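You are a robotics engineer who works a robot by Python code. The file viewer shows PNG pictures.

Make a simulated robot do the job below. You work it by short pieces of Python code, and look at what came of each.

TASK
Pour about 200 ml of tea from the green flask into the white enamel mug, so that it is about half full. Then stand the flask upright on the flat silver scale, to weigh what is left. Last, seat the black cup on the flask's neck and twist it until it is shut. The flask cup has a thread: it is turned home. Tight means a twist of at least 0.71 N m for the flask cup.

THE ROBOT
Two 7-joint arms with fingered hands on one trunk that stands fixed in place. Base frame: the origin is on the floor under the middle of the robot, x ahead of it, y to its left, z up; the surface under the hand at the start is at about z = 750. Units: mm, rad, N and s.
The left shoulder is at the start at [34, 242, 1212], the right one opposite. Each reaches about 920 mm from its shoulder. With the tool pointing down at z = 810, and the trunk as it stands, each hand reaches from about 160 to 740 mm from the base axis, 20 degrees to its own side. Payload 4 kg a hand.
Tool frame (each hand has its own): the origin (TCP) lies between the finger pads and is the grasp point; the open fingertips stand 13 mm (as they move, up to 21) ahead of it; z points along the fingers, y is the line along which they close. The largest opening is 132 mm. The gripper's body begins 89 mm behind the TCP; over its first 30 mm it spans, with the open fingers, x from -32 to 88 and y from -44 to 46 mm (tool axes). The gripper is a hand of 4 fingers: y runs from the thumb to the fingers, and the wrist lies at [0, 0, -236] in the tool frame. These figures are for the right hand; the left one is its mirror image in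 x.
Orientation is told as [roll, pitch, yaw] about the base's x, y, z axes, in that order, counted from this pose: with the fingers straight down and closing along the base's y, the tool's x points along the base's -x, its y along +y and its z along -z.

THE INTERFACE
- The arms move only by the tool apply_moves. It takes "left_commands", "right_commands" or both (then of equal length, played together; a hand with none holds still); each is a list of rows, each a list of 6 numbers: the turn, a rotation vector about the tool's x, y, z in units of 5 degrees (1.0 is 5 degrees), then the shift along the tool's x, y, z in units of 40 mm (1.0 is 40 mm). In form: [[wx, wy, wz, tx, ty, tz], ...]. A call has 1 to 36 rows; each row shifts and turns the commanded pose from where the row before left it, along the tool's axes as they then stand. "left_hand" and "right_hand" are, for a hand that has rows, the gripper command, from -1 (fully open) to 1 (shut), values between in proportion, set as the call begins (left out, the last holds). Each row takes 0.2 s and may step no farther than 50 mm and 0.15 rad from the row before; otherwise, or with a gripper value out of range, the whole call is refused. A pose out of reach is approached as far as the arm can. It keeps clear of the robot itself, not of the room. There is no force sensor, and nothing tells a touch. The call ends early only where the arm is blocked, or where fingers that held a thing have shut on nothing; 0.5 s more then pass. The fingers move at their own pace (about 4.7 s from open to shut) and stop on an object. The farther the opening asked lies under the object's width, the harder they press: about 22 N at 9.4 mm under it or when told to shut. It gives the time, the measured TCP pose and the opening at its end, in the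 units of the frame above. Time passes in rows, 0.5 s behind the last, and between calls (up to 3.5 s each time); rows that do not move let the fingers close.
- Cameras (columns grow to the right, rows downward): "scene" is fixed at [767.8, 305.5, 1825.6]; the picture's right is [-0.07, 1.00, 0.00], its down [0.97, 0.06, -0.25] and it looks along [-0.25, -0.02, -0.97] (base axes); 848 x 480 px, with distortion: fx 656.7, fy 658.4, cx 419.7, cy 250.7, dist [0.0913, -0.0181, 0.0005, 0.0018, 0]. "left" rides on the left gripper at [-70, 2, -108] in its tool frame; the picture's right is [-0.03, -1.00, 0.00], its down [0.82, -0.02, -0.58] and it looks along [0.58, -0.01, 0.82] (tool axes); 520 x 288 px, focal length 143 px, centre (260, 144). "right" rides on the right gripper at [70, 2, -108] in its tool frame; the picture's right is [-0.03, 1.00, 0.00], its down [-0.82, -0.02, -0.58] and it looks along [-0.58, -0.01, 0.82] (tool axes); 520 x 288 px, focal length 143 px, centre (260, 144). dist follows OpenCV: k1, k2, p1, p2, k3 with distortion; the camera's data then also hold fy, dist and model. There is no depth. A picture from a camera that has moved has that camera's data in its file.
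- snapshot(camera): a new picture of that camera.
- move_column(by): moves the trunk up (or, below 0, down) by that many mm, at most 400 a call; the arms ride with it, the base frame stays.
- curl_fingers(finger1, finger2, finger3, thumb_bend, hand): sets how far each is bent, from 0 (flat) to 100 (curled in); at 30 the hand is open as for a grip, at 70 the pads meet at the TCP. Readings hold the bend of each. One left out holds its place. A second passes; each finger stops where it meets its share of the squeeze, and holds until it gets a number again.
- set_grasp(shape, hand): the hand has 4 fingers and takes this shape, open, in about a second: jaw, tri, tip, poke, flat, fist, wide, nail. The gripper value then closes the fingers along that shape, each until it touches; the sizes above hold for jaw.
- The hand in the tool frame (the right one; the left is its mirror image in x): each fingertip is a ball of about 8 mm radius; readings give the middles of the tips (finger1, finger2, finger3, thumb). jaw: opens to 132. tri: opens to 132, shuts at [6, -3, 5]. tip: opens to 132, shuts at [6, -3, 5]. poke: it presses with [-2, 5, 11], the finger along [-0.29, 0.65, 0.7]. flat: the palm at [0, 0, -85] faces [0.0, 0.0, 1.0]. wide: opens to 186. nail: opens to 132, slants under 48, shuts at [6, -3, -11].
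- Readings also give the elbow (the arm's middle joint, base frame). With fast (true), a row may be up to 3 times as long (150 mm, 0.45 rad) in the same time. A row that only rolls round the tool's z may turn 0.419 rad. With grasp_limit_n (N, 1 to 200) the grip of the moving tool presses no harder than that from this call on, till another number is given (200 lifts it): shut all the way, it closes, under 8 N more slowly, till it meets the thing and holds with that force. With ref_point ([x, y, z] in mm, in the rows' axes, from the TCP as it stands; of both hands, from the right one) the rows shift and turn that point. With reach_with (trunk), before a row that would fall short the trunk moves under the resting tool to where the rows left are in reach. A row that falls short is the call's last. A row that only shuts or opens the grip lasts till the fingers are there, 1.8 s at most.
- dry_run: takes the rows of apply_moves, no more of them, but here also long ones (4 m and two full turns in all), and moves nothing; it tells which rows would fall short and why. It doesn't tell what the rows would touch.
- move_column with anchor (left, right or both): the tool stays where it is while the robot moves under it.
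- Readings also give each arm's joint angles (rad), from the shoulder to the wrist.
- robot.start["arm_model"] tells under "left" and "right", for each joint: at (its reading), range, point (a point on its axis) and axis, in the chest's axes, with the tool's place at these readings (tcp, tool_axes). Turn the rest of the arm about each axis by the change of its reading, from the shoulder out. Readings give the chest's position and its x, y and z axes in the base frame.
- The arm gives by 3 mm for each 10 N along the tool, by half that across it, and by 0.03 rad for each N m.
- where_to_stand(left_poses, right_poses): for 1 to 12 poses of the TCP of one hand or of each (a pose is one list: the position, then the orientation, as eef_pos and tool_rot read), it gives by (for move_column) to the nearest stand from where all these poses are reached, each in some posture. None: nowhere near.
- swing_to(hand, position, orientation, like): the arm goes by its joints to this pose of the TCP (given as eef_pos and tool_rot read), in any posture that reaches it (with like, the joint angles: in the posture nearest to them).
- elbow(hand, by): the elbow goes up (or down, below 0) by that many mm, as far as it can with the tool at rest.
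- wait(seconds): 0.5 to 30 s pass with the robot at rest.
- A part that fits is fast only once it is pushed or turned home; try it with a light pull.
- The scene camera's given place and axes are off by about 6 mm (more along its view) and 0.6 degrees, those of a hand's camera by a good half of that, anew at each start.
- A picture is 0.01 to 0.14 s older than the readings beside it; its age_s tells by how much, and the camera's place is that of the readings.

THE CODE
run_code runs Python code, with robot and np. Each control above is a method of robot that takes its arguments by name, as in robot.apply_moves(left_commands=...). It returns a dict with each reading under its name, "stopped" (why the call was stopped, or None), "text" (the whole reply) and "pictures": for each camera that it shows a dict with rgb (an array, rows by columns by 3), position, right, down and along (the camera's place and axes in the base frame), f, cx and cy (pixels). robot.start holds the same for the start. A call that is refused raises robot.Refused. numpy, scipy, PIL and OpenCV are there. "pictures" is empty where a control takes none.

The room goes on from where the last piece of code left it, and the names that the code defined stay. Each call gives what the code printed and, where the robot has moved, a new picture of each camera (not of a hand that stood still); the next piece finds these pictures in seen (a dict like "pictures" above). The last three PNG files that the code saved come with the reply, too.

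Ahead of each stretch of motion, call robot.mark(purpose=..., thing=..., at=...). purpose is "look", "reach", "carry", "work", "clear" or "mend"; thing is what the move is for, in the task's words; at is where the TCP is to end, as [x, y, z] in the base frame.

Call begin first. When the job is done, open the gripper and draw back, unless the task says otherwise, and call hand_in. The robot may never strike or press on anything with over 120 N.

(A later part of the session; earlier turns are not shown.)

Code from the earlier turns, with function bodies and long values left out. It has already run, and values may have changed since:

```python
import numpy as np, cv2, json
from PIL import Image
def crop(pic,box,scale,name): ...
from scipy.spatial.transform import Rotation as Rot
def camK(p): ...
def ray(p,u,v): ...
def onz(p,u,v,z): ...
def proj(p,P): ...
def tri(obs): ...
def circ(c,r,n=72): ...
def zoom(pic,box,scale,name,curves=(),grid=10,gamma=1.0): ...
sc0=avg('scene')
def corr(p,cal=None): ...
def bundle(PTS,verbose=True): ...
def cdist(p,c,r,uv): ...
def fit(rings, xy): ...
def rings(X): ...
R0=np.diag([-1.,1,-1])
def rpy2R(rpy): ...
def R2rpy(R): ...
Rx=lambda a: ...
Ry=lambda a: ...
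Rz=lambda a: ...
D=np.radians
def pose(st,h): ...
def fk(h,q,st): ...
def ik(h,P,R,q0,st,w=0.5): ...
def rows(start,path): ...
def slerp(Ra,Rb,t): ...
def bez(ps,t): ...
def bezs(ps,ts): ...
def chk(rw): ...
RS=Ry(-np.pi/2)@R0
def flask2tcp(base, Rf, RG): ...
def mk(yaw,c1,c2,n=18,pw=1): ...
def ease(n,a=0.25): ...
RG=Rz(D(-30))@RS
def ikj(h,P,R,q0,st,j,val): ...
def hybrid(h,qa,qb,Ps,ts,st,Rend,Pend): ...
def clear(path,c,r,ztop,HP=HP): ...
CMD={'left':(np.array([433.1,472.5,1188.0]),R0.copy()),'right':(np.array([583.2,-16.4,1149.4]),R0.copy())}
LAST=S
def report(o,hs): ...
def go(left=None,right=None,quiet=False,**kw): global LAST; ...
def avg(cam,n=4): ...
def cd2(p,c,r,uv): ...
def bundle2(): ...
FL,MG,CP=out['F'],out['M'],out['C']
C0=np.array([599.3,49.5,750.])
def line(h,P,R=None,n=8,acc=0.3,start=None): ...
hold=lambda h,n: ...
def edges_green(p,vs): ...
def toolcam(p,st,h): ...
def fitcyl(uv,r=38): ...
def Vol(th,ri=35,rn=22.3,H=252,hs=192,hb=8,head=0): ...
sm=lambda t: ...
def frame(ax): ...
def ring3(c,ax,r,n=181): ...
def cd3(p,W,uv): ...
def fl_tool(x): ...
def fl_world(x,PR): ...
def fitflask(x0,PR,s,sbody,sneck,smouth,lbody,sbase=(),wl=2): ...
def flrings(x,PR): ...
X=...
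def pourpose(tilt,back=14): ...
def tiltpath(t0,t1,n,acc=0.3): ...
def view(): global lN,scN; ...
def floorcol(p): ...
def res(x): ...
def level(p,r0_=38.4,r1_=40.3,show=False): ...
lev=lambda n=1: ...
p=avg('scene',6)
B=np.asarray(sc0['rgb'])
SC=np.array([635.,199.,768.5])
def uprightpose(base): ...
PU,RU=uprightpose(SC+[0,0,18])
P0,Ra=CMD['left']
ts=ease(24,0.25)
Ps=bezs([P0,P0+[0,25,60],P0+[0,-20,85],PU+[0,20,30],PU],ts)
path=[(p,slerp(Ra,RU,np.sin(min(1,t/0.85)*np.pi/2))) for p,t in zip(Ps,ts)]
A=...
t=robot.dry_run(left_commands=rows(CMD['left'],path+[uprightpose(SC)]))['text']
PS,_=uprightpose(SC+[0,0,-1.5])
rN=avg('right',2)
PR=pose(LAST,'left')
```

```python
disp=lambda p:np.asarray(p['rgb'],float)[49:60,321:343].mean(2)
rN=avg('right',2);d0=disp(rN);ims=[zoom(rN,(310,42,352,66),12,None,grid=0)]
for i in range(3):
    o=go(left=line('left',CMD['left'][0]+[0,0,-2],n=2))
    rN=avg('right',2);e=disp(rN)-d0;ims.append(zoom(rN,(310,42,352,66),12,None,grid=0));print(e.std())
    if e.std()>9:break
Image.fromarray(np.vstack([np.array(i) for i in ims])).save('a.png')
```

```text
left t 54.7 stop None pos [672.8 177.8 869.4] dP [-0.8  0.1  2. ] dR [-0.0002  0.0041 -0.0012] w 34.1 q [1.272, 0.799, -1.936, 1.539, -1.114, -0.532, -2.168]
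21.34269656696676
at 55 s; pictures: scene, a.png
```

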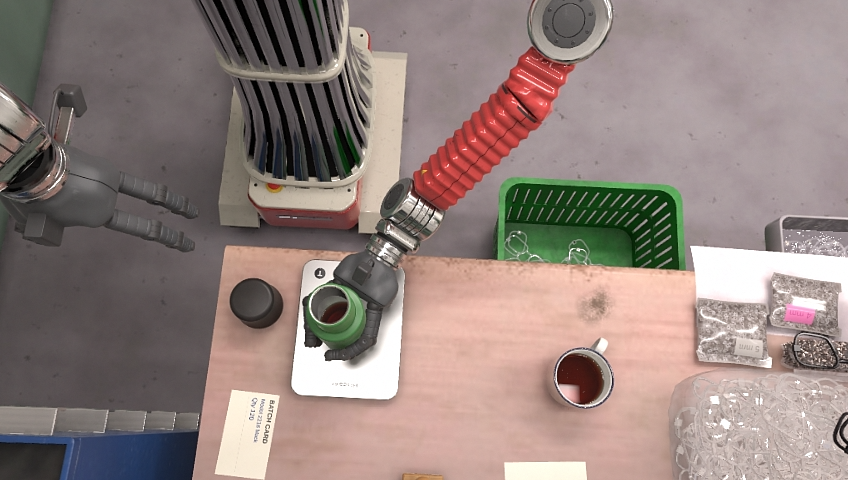

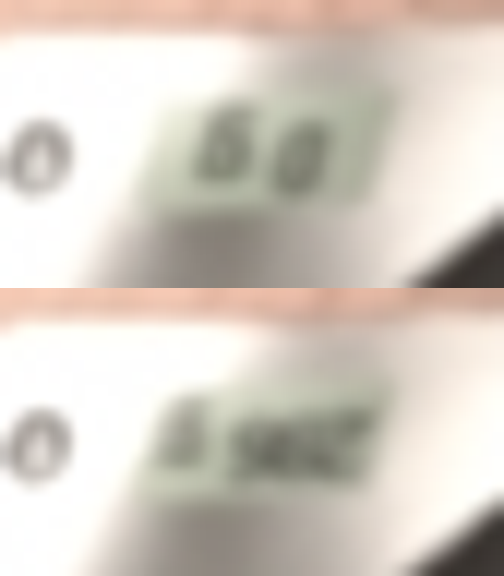

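```python
ST=LAST;qR=np.array(ST['right_joint angles']);qL=np.array(ST['left_joint angles'])
print(pose(ST,'right')[0],ST['chest position'])
F1=np.array([635.,199.,767.])
candR={}
for yaw in(35,45,55):
    RH=Rz(D(yaw))@RS@Rz(np.pi);b=RH[:,2];H=F1+[0,0,123]+44*b
    W=H-290*b+[30,-60,10]
    for j3 in(-1.3,-1.7):
        q,e=ikj('right',H,RH,np.array([1.2,0.3,-1.7,0.8,1.8,0.7,1.5]),ST,2,j3)
        qw,e2=ikj('right',W,RH,q,ST,2,j3)
        ts=ease(26);Ps=bezs([CMD['right'][0],CMD['right'][0]+[-40,-110,-30],W+[-10,-60,90],W],ts)
        path=hybrid('right',qR,qw,Ps,ts,ST,RH,W);candR[yaw,j3]=(path,RH,H,W);chk(rows(CMD['right'],path))
        print(yaw,W.round(),q.round(2),round(e,1),fk('right',q,ST)[2][3].round(),qw.round(2),round(e2,1))
        print('   ',robot.dry_run(right_commands=rows(CMD['right'],path+[(H-150*b,RH),(H,RH)]))['text'].split('\n')[0][:200])
# left, top grasp
for yaw in(-120,-60,0,60,120):
    q,e=ikj('left',C0+[0,0,48],Rz(D(yaw))@R0,np.array([1.4,0.5,-1.7,1.0,-1.3,1.2,-0.6+D(yaw)]),ST,2,-1.7)
    q2,e2=ik('left',F1+[0,0,320],Rz(D(yaw))@R0,q,ST);q3,e3=ik('left',F1+[0,0,245],Rz(D(yaw))@R0,q2,ST)
    print(yaw,q.round(2),round(e),q2.round(2),round(e2),q3.round(2),round(e3),fk('left',q3,ST)[2][3].round())
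```

```text
[ 583.3  -16.9 1148.1] [14.9, 1.2, 1211.5]
rows 26 max step 16.7 max turn 0.185
35 [463.  -2. 900.] [ 0.87 -0.13 -1.3   0.9   1.87  0.45  0.5 ] 0.0 [ 291. -166.  980.] [ 0.47  0.69 -1.3   2.06  2.06  0.67  0.11] 0.0
    every row is in reach
rows 26 max step 16.7 max turn 0.18
35 [463.  -2. 900.] [ 1.06 -0.12 -1.7   0.9   2.14  0.63  0.67] 0.0 [ 325. -170. 1022.] [ 0.81  0.71 -1.7   2.06  2.08  0.92  0.3 ] 0.0
    every row is in reach
rows 26 max step 16.1 max turn 0.174
45 [491. -35. 900.] [ 0.9  -0.09 -1.3   0.87  1.45  0.28  0.95] 0.0 [ 300. -179.  985.] [ 0.59  0.82 -1.3   1.97  1.8   0.41  0.54] 0.0
    every row is in reach
rows 26 max step 16.1 max turn 0.171
45 [491. -35. 900.] [ 1.08 -0.08 -1.7   0.87  1.82  0.48  0.98] 0.0 [ 331. -183. 1027.] [ 0.91  0.84 -1.7   1.97  1.84  0.64  0.66] 0.0
    every row is in reach
rows 26 max step 15.8 max turn 0.161
55 [524. -63. 900.] [ 0.93 -0.09 -1.3   0.79  0.55  0.28  1.87] 0.0 [ 309. -182.  996.] [ 0.7   0.87 -1.3   1.8   0.87  0.3   1.59] 0.0
    every row is in reach
rows 26 max step 15.8 max turn 0.166
55 [524. -63. 900.] [ 1.1  -0.07 -1.7   0.79  1.26  0.42  1.55] 0.0 [ 334. -185. 1032.] [ 1.    0.88 -1.7   1.8   1.26  0.49  1.33] 0.0
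    every row is in reach
-120 [ 1.38  0.17 -1.7   1.02 -1.69  1.3  -2.78] 0 [ 1.74  0.45 -1.43  1.1  -1.57  1.79 -3.  ] 1 [ 1.63  0.48 -1.46  1.15 -1.61  1.67 -2.99] 0 [ 362.  378. 1216.]
-60 [ 1.38  0.17 -1.7   1.02 -1.69  1.3  -1.73] 0 [ 1.79  0.45 -1.54  1.09 -1.49  1.73 -1.97] 0 [ 1.68  0.48 -1.57  1.15 -1.53  1.62 -1.94] 0 [ 361.  379. 1232.]
0 [ 1.38  0.17 -1.7   1.02 -1.69  1.3  -0.69] 0 [ 1.79  0.45 -1.54  1.09 -1.49  1.73 -0.92] 0 [ 1.68  0.48 -1.57  1.15 -1.53  1.62 -0.9 ] 0 [ 361.  379. 1232.]
60 [ 1.38  0.17 -1.7   1.02 -1.69  1.3   0.36] 0 [ 1.79  0.45 -1.54  1.09 -1.49  1.73  0.13] 0 [ 1.68  0.48 -1.57  1.15 -1.53  1.62  0.15] 0 [ 361.  379. 1232.]
120 [ 1.38  0.17 -1.7   1.02 -1.69  1.3   1.41] 0 [ 1.79  0.45 -1.54  1.09 -1.49  1.73  1.18] 0 [ 1.68  0.48 -1.57  1.15 -1.53  1.62  1.2 ] 0 [ 361.  379. 1232.]
at 55 s; pictures: scene
```

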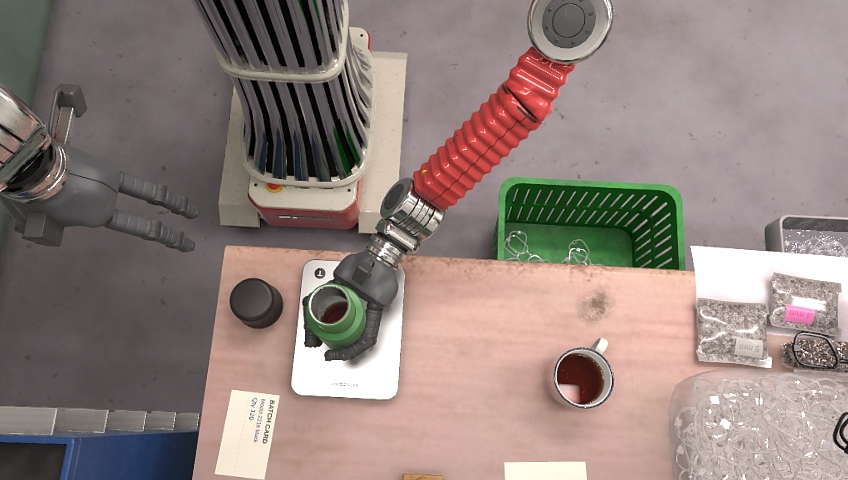

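```python
robot.mark(purpose='clear',thing='green flask',at=(CMD['left'][0]-110*CMD['left'][1][:,2]).tolist())
o=go(left=hold('left',13),left_hand=-0.68)
print(o['left_fingertips'])
scN=avg('scene');rN=avg('right');PR=pose(LAST,'left')
zoom(corr(scN),(280,250,420,370),8,'a.png',flrings(X,PR),grid=10)
zoom(corr(rN),(295,35,415,150),8,'b.png',flrings(X,PR),grid=10)
```

```text
left t 59.4 stop None pos [674.7 176.8 868.8] dP [ 1.1 -0.9  1.4] dR [0.0002 0.0062 0.0009] w 110.7 q [1.271, 0.799, -1.936, 1.539, -1.114, -0.531, -2.168]
[[-18.5, 62.9, 5.4], [18.3, 63.0, 5.4], [18.0, -63.7, 4.7], [-18.6, -64.3, 4.8]]
at 59 s; pictures: scene, left, a.png, b.png
```

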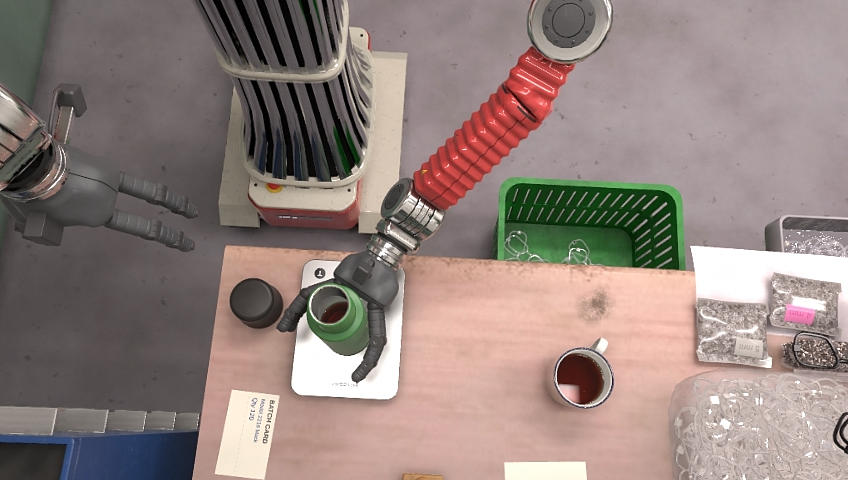

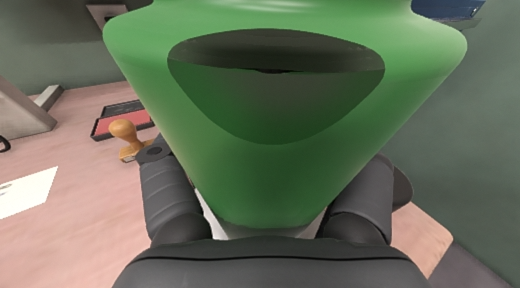

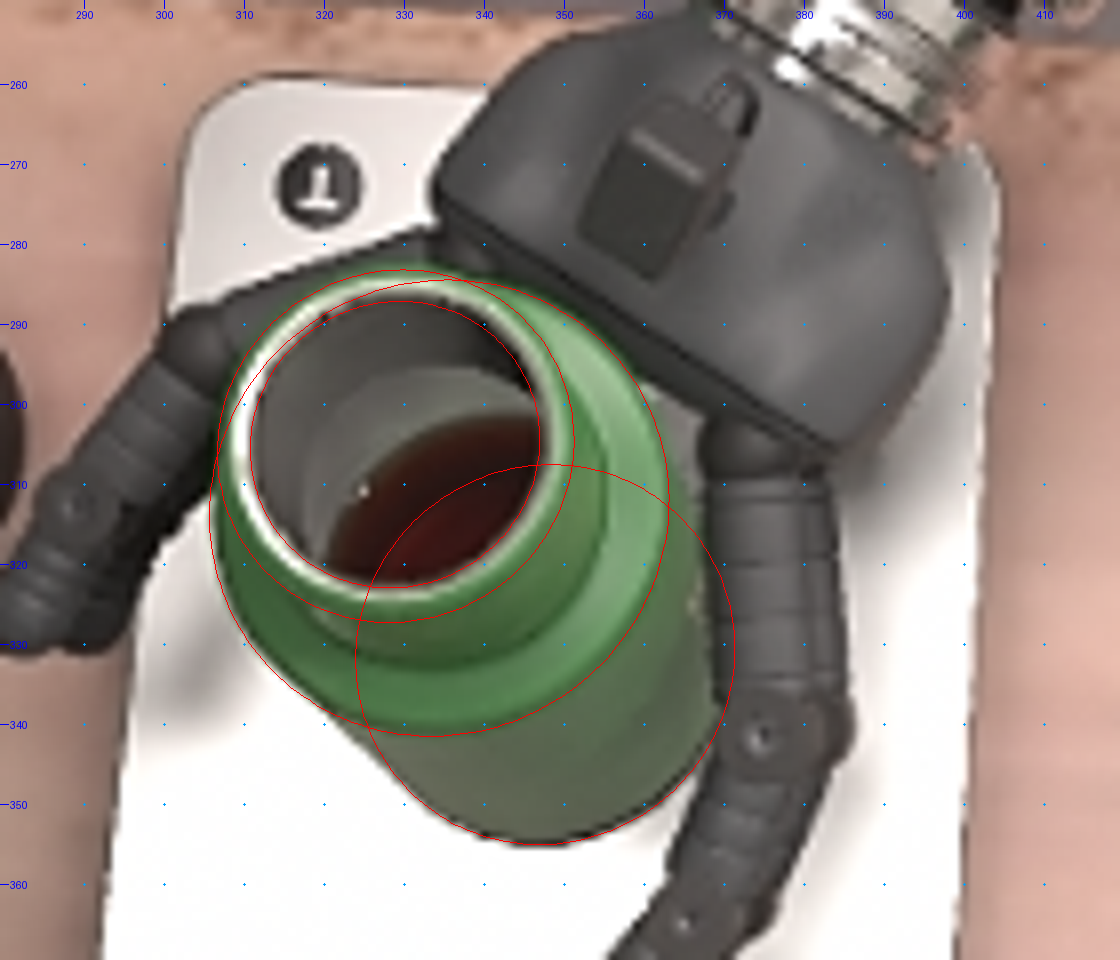

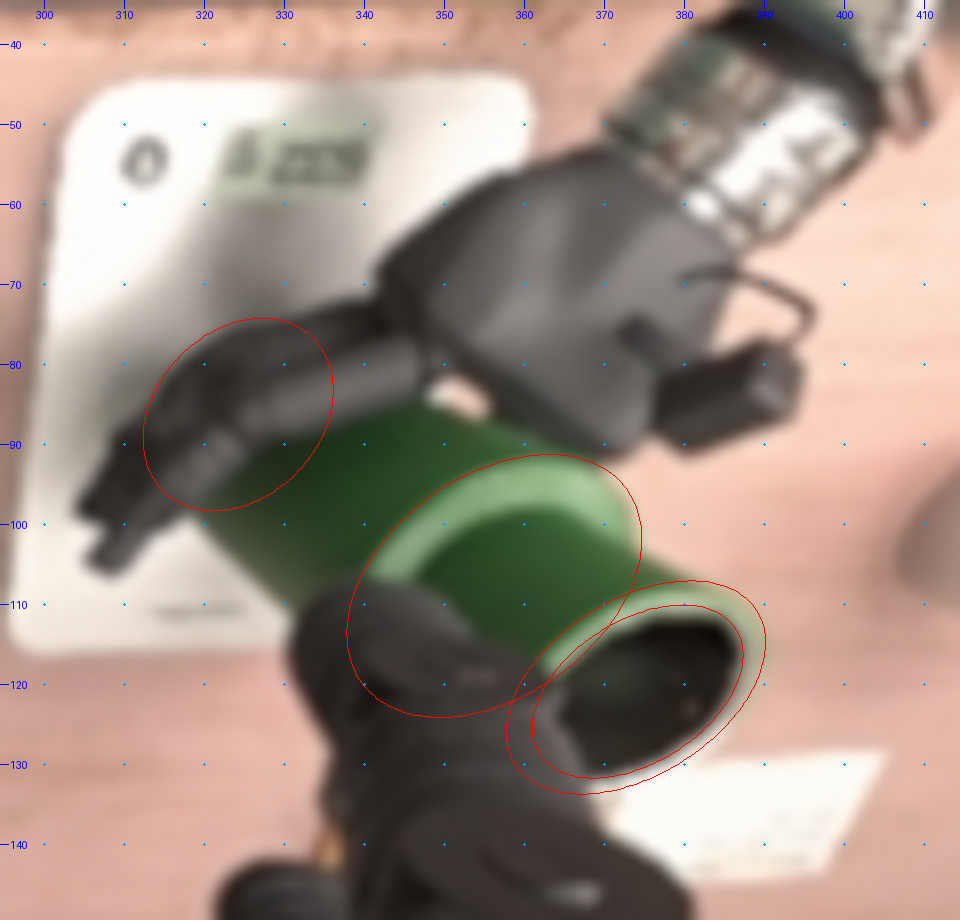

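```python
ST=LAST;qR=np.array(ST['right_joint angles']);qL=np.array(ST['left_joint angles'])
RH=Rz(D(45))@RS@Rz(np.pi);b=RH[:,2];H=F1+[0,0,123]+44*b;W=np.array([450.,-85,895])
N=36
qw,_=ikj('right',W,RH,np.array([0.91,0.84,-1.7,1.97,1.84,0.64,0.66]),ST,2,-1.6)
ts=ease(N-2,0.15);Ps=bezs([CMD['right'][0],CMD['right'][0]+[-40,-130,-20],W+[-10,-90,100],W],ts)
pathR=hybrid('right',qR,qw,Ps,ts,ST,RH,W);pathR+=[pathR[-1]]*2
RC=Rz(D(10))@R0;AC=C0+[0,0,125]
P0,Ra=CMD['left'];Pb=P0-105*Ra[:,2]
u=np.linspace(0,1,300)
curve=np.array([P0+(Pb-P0)*t for t in u[:-1]]+[bez([Pb,Pb-110*Ra[:,2],[470,130,950],AC+[-30,0,80],AC],t) for t in u])
L=np.r_[0,np.cumsum(np.linalg.norm(np.diff(curve,axis=0),axis=1))];ss=ease(N,0.15)*L[-1]
Ps=[np.array([np.interp(s_,L,curve[:,k]) for k in range(3)]) for s_ in ss]
qb,_=ik('left',Pb,Ra,qL,ST);qc,_=ikj('left',AC,RC,np.array([1.4,0.2,-1.7,1.0,-1.6,1.3,-0.5]),ST,2,-1.8)
k0=int((ss<=100).sum());tt=(ss[k0:]-100)/(L[-1]-100)
pathL=[(p_,Ra) for p_ in Ps[:k0]]+hybrid('left',qb,qc,Ps[k0:],tt,ST,RC,AC)
HPL=np.array([[x,y,z] for x in(-30,30) for y in(-73,73) for z in(13,-15,-45)]+[[x,y,z] for x in(-35,35) for y in(-46,46) for z in(-89,-140,-200,-236)]+[[-100,y,z] for y in(-15,15) for z in(-105,-140)])
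HPR=HPL*[-1,82/73,1]
def handgap(pl,pr): return round(min(np.linalg.norm((A[0]+HPL@A[1].T)[:,None]-(B[0]+HPR@B[1].T)[None],axis=2).min() for A,B in zip(pl,pr)))
chk(rows(CMD['left'],pathL));chk(rows(CMD['right'],pathR))
print(qb.round(2),qc.round(2),qw.round(2))
print([clear([p_],F1,38,1020,HPL) for p_ in pathL],clear(pathL,C0,37,815,HPL),clear(pathR,F1,38,1020,HPR),handgap(pathL,pathR))
print(robot.dry_run(left_commands=rows(CMD['left'],pathL),right_commands=rows(CMD['right'],pathR))['text'])
```

```text
rows 36 max step 13.7 max turn 0.116
rows 36 max step 12.6 max turn 0.118
[ 1.26  1.07 -1.98  1.85 -1.17 -0.59 -2.23] [ 1.57  0.21 -1.8   1.15 -1.52  1.33 -0.46] [ 0.74  1.   -1.6   2.06  1.65  0.61  0.75]
[7, 10, 16, 25, 34, 34, 34, 35, 38, 43, 49, 55, 58, 59, 55, 49, 42, 34, 27, 22, 19, 19, 21, 20, 19, 17, 18, 20, 24, 28, 31, 34, 35, 36, 37, 37] 44 153 122
every row is in reach
left fingertips at the last pose, as now bent (base frame): [[607.0, 115.0, 871.0], [571.0, 109.0, 872.0], [593.0, -15.0, 872.0], [629.0, -10.0, 872.0]]
right fingertips at the last pose, as now bent (base frame): [[505.0, -133.0, 914.0], [505.0, -133.0, 878.0], [400.0, -29.0, 878.0], [400.0, -29.0, 914.0]]
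at 59 s; pictures: scene
```

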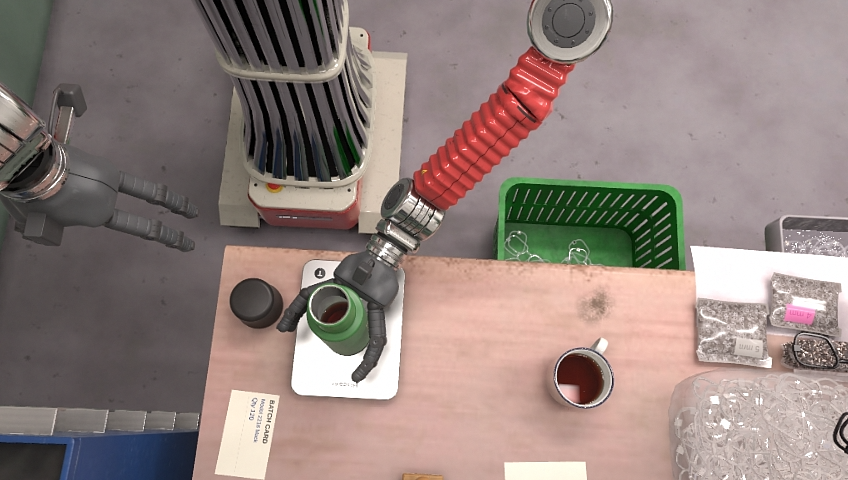

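```python
N=32
ts=ease(N-2,0.15);Ps=bezs([CMD['right'][0],CMD['right'][0]+[-40,-130,-20],W+[-10,-90,100],W],ts)
pathR=hybrid('right',qR,qw,Ps,ts,ST,RH,W);pathR+=[pathR[-1]]*2
curve=np.array([P0+(Pb-P0)*t for t in u[:-1]]+[bez([Pb,Pb-120*Ra[:,2],[440,90,950],AC+[-50,-25,80],AC],t) for t in u])
L=np.r_[0,np.cumsum(np.linalg.norm(np.diff(curve,axis=0),axis=1))];ss=ease(N,0.15)*L[-1]
Ps=[np.array([np.interp(s_,L,curve[:,k]) for k in range(3)]) for s_ in ss]
k0=int((ss<=100).sum());tt=(ss[k0:]-100)/(L[-1]-100)
pathL=[(p_,Ra) for p_ in Ps[:k0]]+hybrid('left',qb,qc,Ps[k0:],tt,ST,RC,AC)
chk(rows(CMD['left'],pathL));chk(rows(CMD['right'],pathR))
cl=[clear([p_],F1,38,1020,HPL) for p_ in pathL];print(cl,clear(pathL,C0,37,815,HPL),handgap(pathL,pathR))
t=robot.dry_run(left_commands=rows(CMD['left'],pathL),right_commands=rows(CMD['right'],pathR))['text'];print(t)
if t.startswith('every') and min(cl[5:])>=30 and handgap(pathL,pathR)>80:
    robot.mark(purpose='reach',thing='black cup',at=(C0+[0,0,45]).tolist())
    o=go(left=pathL,right=pathR)
```

```text
rows 32 max step 16.7 max turn 0.133
rows 32 max step 14.2 max turn 0.134
[7, 12, 20, 32, 34, 34, 36, 40, 47, 55, 59, 59, 55, 50, 44, 40, 38, 38, 41, 45, 43, 42, 41, 42, 43, 44, 43, 41, 39, 38, 37, 37] 44 110
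every row is in reach
left fingertips at the last pose, as now bent (base frame): [[607.0, 115.0, 871.0], [571.0, 109.0, 872.0], [593.0, -15.0, 872.0], [629.0, -10.0, 872.0]]
right fingertips at the last pose, as now bent (base frame): [[505.0, -133.0, 914.0], [505.0, -133.0, 878.0], [400.0, -29.0, 878.0], [400.0, -29.0, 914.0]]
left t 66.7 stop None pos [599.6  51.2 876.9] dP [0.3 1.7 1.9] dR [ 0.0021 -0.0006  0.0015] w 110.7 q [1.794, 0.113, -2.222, 1.15, -1.117, 1.091, -0.527]
right t 66.7 stop None pos [450.2 -84.7 897. ] dP [0.2 0.3 2. ] dR [-0.0017  0.0055 -0.0028] w 131.8 q [-0.122, 0.607, -0.447, 2.073, 1.759, -0.164, 0.262]
at 67 s; pictures: scene, right, left
```

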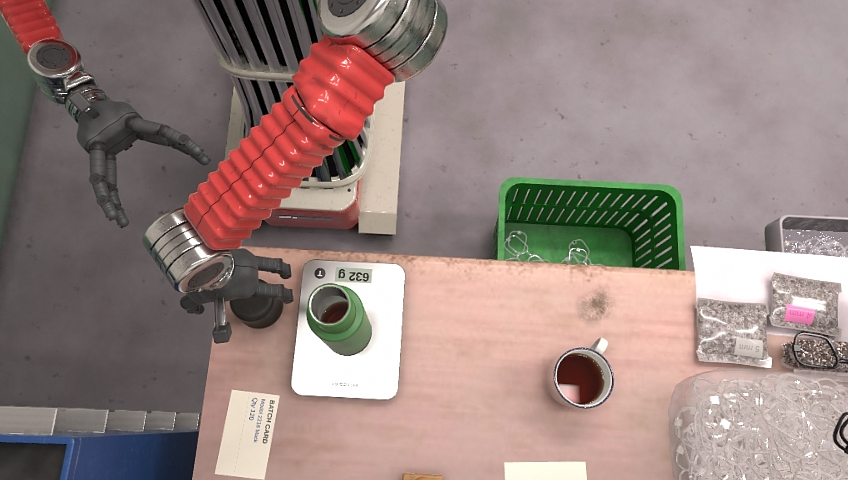

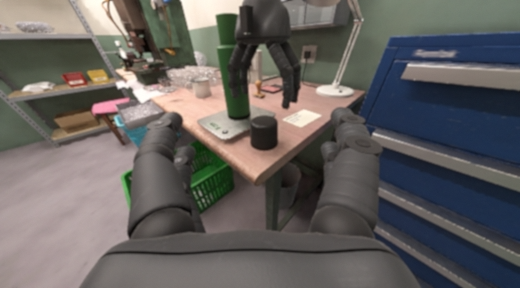

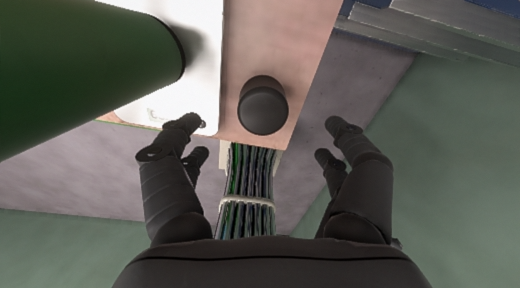

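```python
sc5=avg('scene');r5=avg('right');l5=avg('left');ST5=LAST
Fr=[circ([635.5,199,z],r_) for z,r_ in((767,38),(957.5,38),(1018,27.5),(1019,22.3))]
P,R=pose(LAST,'left');tipsL=P+np.array(LAST['left_fingertips'])@R.T
P,R=pose(LAST,'right');tipsR=P+np.array(LAST['right_fingertips'])@R.T
zoom(corr(l5),(140,5,320,165),7,'a.png',rings(CP)+Fr[:1],grid=10,gamma=.7)
zoom(corr(r5),(185,5,335,190),6,'b.png',rings(CP)+Fr+[circ(t,8) for t in tipsL],grid=10,gamma=.7)
zoom(corr(sc5),(290,255,390,365),9,'c.png',Fr,grid=10)
```

```text
at 67 s; pictures: a.png, b.png, c.png
```

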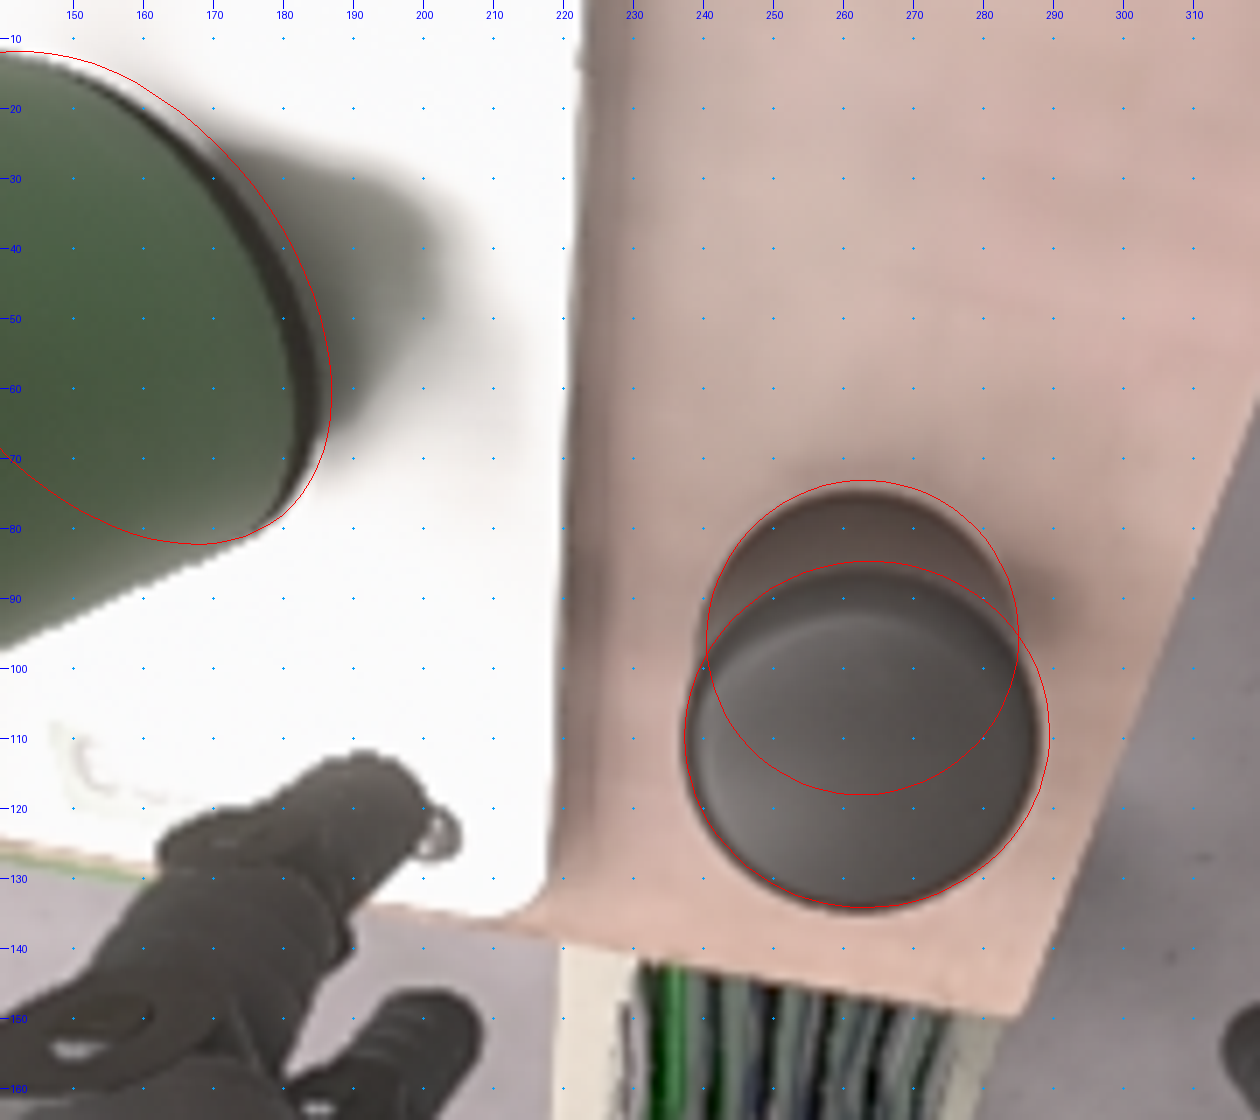

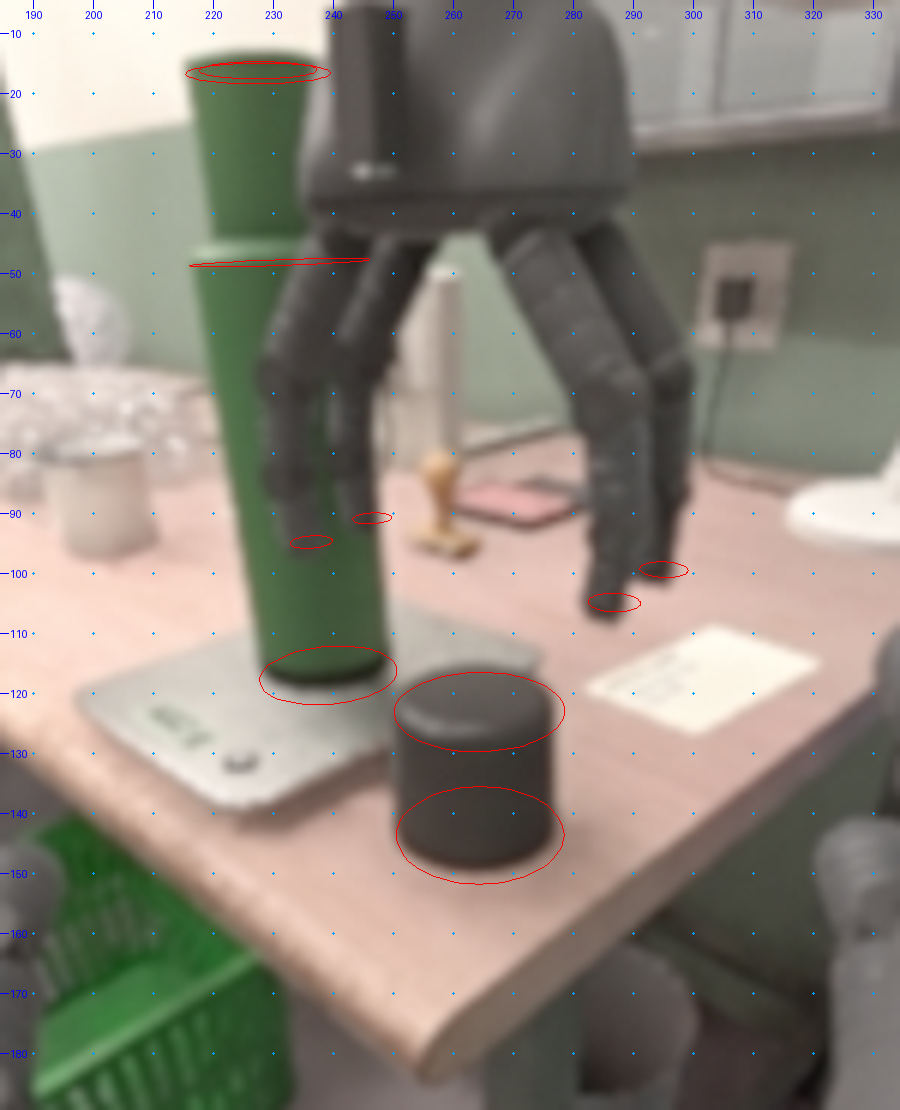

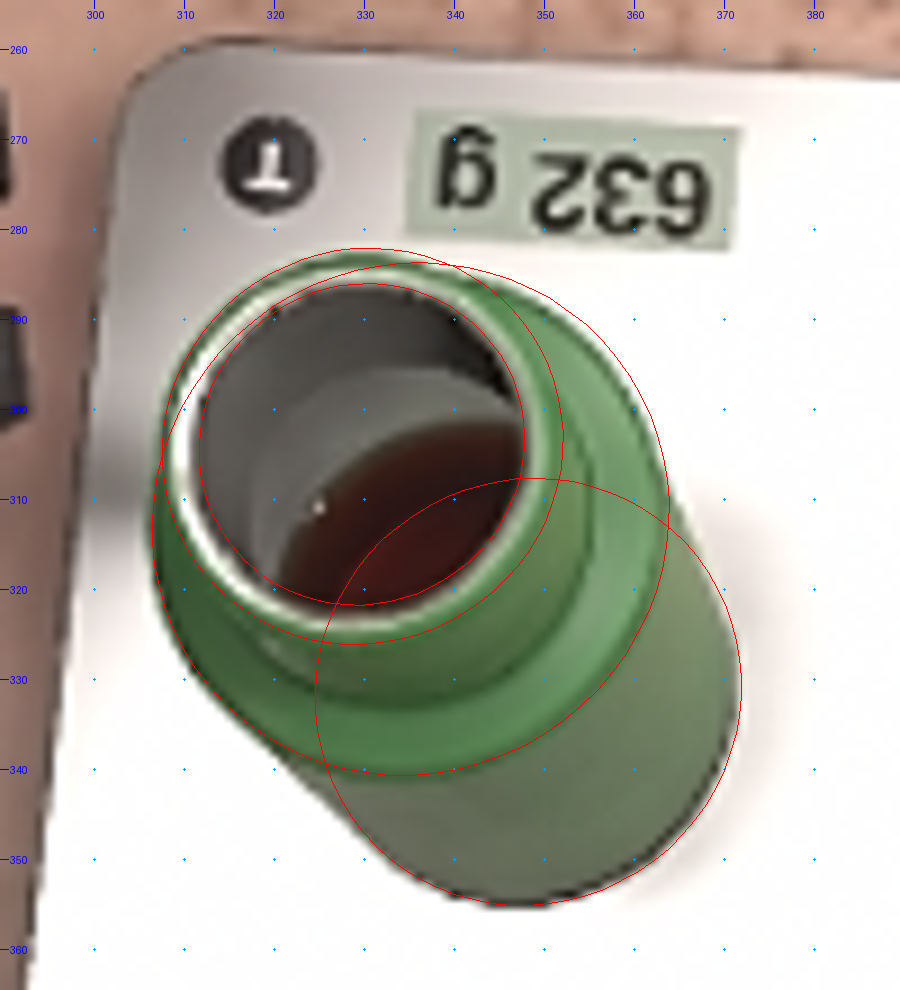

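```python
C0=np.array([598.5,50.3,750.])
GC=C0+[-0.3,-1.2,42]
robot.mark(purpose='reach',thing='black cup',at=GC.tolist())
o=go(left=line('left',GC,n=7,acc=0.4),left_hand=-0.36)
o=go(left=hold('left',1),left_hand=1)
print(o['left_fingertips'])
r6=avg('right');l6=avg('left');ST6=LAST
zoom(corr(l6),(170,70,350,240),6,'a.png',rings(CP),grid=10,gamma=.6)
zoom(corr(r6),(205,60,315,170),8,'b.png',rings(CP),grid=10,gamma=.6)
```

```text
left t 68.7 stop None pos [598.7  51.4 793.4] dP [0.5 2.3 1.4] dR [ 0.0025 -0.0026  0.0015] w 89.0 q [1.609, 0.082, -2.201, 1.025, -1.223, 1.035, -0.543]
left t 70.7 stop None pos [598.5  51.3 793.2] dP [0.3 2.2 1.2] dR [ 0.0021 -0.0006  0.0015] w 57.5 q [1.609, 0.082, -2.201, 1.025, -1.223, 1.035, -0.543]
[[-18.1, 36.1, 5.2], [17.4, 34.7, 5.0], [17.6, -36.2, 5.6], [-19.7, -37.5, 4.3]]
at 71 s; pictures: scene, right, left, a.png, b.png
```

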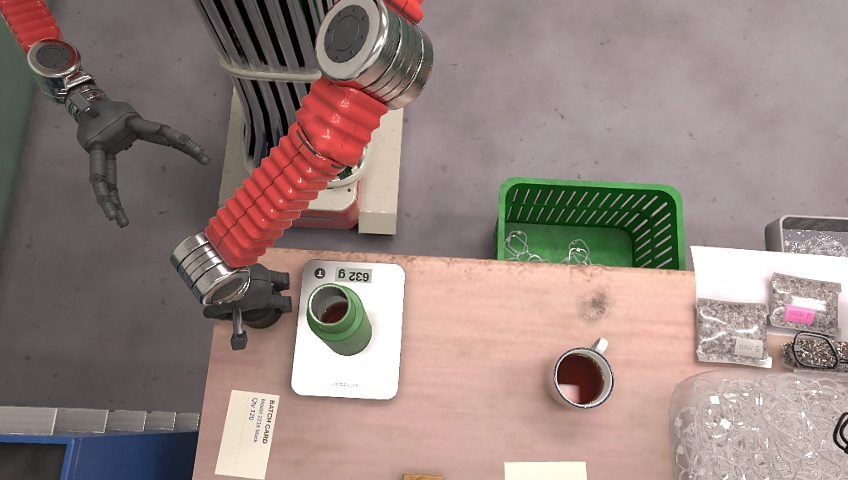

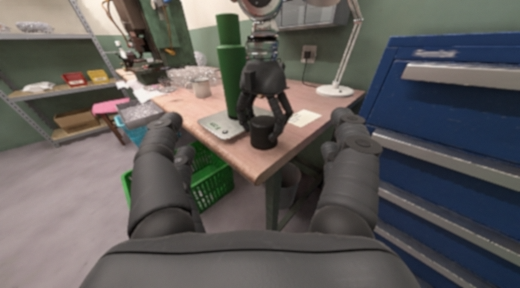

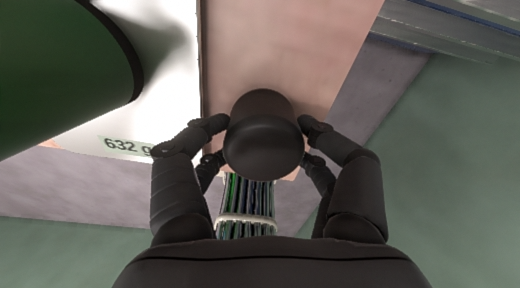

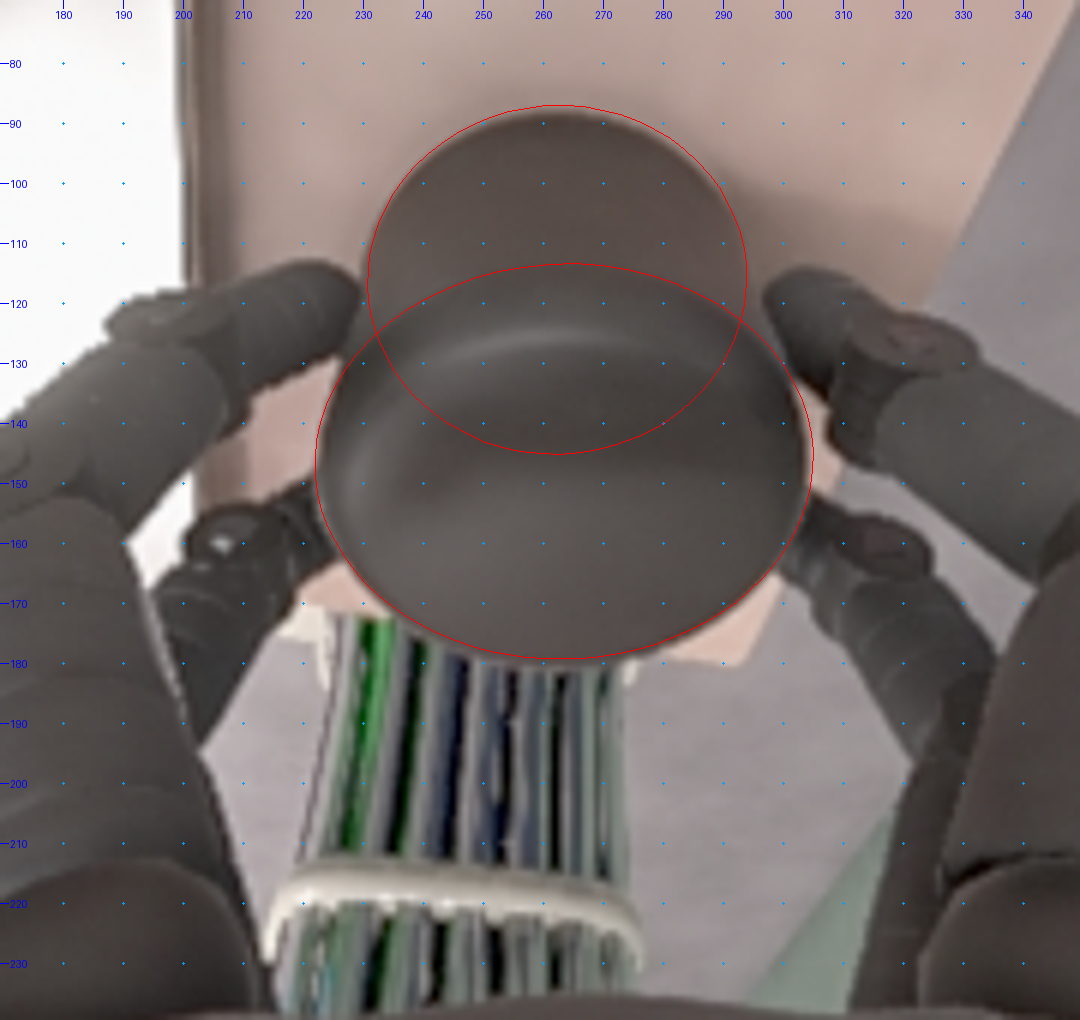

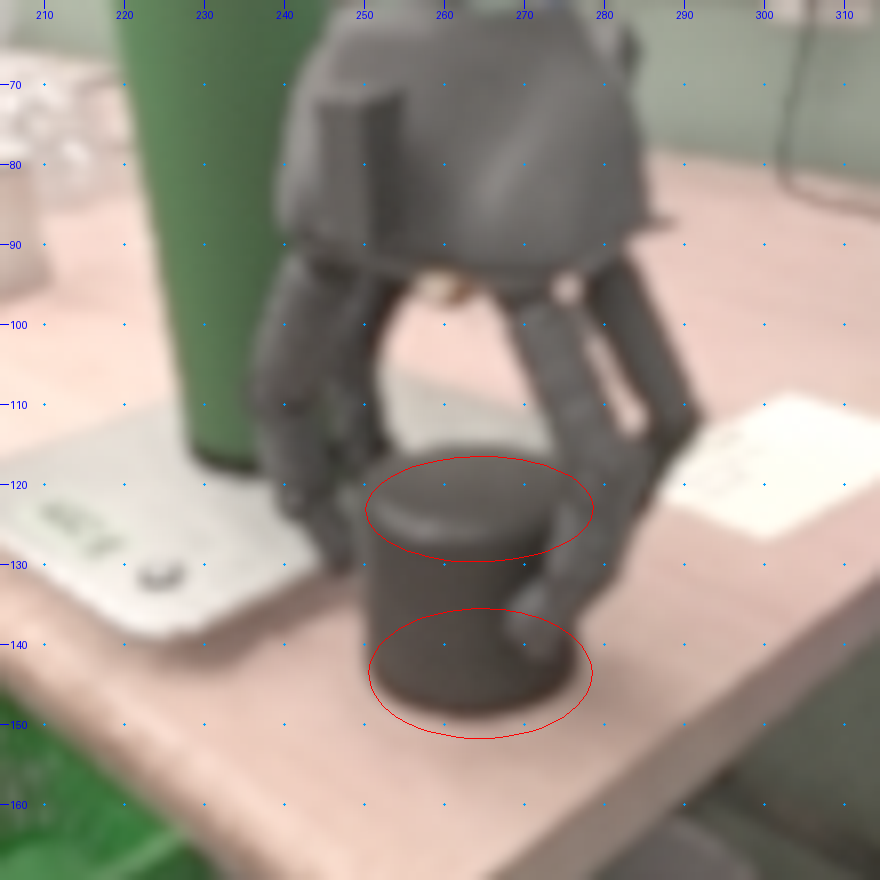

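```python
F1=np.array([636.,198.5,767.])
H=F1+[0,0,116]+45*b
YAW=198;AF=np.array([F1[0],F1[1]-1.0,1019+43+18])
N=34;ts=ease(N,0.15);P0=CMD['left'][0]
Ps=bezs([P0,P0+[0,0,260],P0+[0,0,330],AF+[-10,-40,25],AF],ts)
pathL=[(p_,Rz(D(10+(YAW-10)*np.clip((t-0.1)/0.9,0,1)**1.1))@R0) for p_,t in zip(Ps,ts)]
k=14
pathR=hold('right',k)+[(p_,RH) for p_ in bezs([W,W+120*b,H-150*b,H],ease(N-k,0.35))]
chk(rows(CMD['left'],pathL));chk(rows(CMD['right'],pathR))
CUPP=np.array([[37*np.cos(t),37*np.sin(t),43] for t in np.linspace(0,6.28,24)])
print([clear([p_],F1,38,960,np.r_[HPL,CUPP]) for p_ in pathL]);print([clear([p_],F1,28,1020,np.r_[HPL,CUPP]) for p_ in pathL],handgap(pathL,pathR))
print([clear([p_],F1,38,1020,HPR) for p_ in pathR])
print(robot.dry_run(left_commands=rows(CMD['left'],pathL),right_commands=rows(CMD['right'],pathR))['text'])
```

```text
rows 34 max step 14.4 max turn 0.137
rows 34 max step 29.6 max turn 0.0
[37, 37, 37, 37, 37, 38, 40, 43, 49, 55, 63, 71, 77, 76, 75, 74, 72, 70, 71, 73, 77, 81, 86, 89, 92, 93, 94, 93, 90, 86, 83, 80, 78, 77]
[47, 47, 47, 47, 47, 48, 50, 53, 59, 54, 44, 36, 38, 47, 60, 73, 82, 79, 69, 57, 48, 44, 47, 46, 40, 36, 34, 33, 30, 26, 23, 20, 19, 19] 91
[281, 281, 281, 281, 281, 281, 281, 281, 281, 281, 281, 281, 281, 281, 279, 273, 262, 248, 229, 206, 180, 153, 127, 102, 80, 61, 47, 40, 41, 43, 43, 32, 26, 24]
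every row is in reach
left fingertips at the last pose, as now bent (base frame): [[631.0, 159.0, 1077.0], [665.0, 171.0, 1077.0], [643.0, 238.0, 1077.0], [607.0, 228.0, 1077.0]]
right fingertips at the last pose, as now bent (base frame): [[722.0, 182.0, 902.0], [722.0, 182.0, 866.0], [618.0, 287.0, 866.0], [618.0, 287.0, 902.0]]
at 71 s; pictures: scene
```

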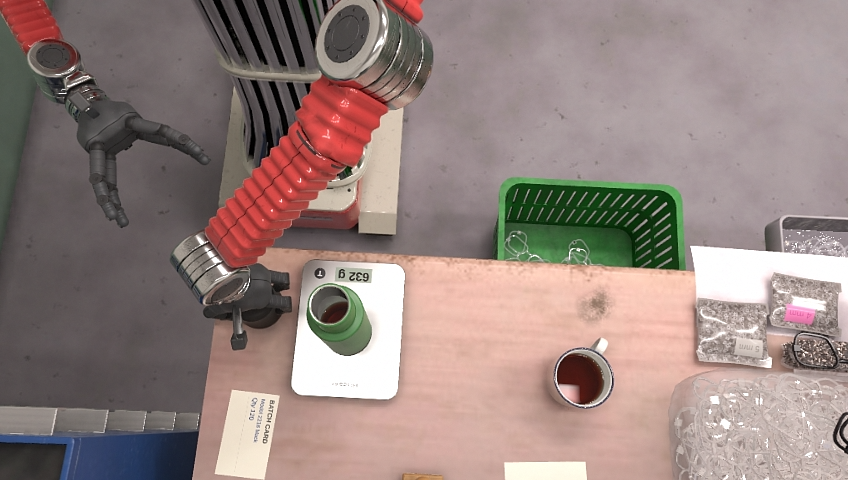

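```python
k=17
pathR=hold('right',k)+[(p_,RH) for p_ in bezs([W,W+90*b,H-190*b,H-100*b],ease(N-k,0.35))]
t=robot.dry_run(left_commands=rows(CMD['left'],pathL),right_commands=rows(CMD['right'],pathR))['text'];print(t[:30],handgap(pathL,pathR))
if t.startswith('every'):
    robot.mark(purpose='carry',thing='black cup',at=AF.tolist())
    o=go(left=pathL,right=pathR);print(o['text'])
    sc7=avg('scene');r7=avg('right');l7=avg('left');ST7=LAST
    Fr=[circ([F1[0],F1[1],z],r_) for z,r_ in((767,38),(957.5,38),(1018,27.5))]
    def cuprings(st):
        P,R=pose(st,'left');return [ring3(P+R@np.array([0,-1,z]),R[:,2],r_) for z,r_ in((43.2,36.5),(-17.4,34))]
    zoom(corr(l7),(170,40,350,220),6,'a.png',cuprings(LAST)+Fr,grid=10,gamma=.6)
    zoom(corr(r7),(180,0,340,190),5,'b.png',Fr,grid=10,gamma=.8)
```

```text
every row is in reach
left fin 124
left t 78.0 stop None pos [ 637.   198.9 1082.4] dP [1.  1.4 2.4] dR [ 0.0006  0.0013 -0.0026] w 56.9 q [2.101, 0.36, -2.203, 1.091, -0.963, 1.419, 2.423]
right t 78.0 stop None pos [594.3 160.7 882.8] dP [-2.8  1.1 -0.2] dR [-0.0015  0.0045  0.0002] w 131.8 q [0.621, 0.155, -1.103, 1.382, 2.005, 0.209, 0.141]
t: 78.0
left_eef_pos: [637.0, 198.9, 1082.4]
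left_tool_rot: [-0.001, -0.001, -2.83]
left_gripper_width: 56.9
left_shape: jaw
left_bend: [53.0, 54.0, 53.0, 52.0]
left_fingertips: [[-18.1, 36.1, 5.2], [17.4, 34.7, 5.0], [17.6, -36.2, 5.6], [-19.7, -37.5, 4.3]]
left_joint angles: [2.101, 0.36, -2.203, 1.091, -0.963, 1.419, 2.423]
left_elbow: [344.5, 341.8, 1353.9]
right_eef_pos: [594.3, 160.7, 882.8]
right_tool_rot: [-0.459, 1.566, -2.815]
right_gripper_width: 131.8
right_shape: jaw
right_bend: [30.0, 30.0, 30.0, 30.0]
right_fingertips: [[17.7, 73.8, 4.7], [-18.1, 74.4, 5.1], [-17.9, -74.4, 4.9], [17.5, -73.6, 5.2]]
right_joint angles: [0.621, 0.155, -1.103, 1.382, 2.005, 0.209, 0.141]
right_elbow: [235.6, -267.9, 920.7]
left joints allow a turn about the tool's z of: [5.411, -0.698]
right joints allow a turn about the tool's z of: [3.84, -4.189]
trunk travel left (down, up): [-439.0, 317.0]
chest position: [15.7, 0.8, 1212.0]
chest axes: [[0.9986, 0.0, -0.0537], [0.0, 1.0, -0.0002], [0.0537, 0.0002, 0.9986]]
at 78 s; pictures: scene, right, left, a.png, b.png
```

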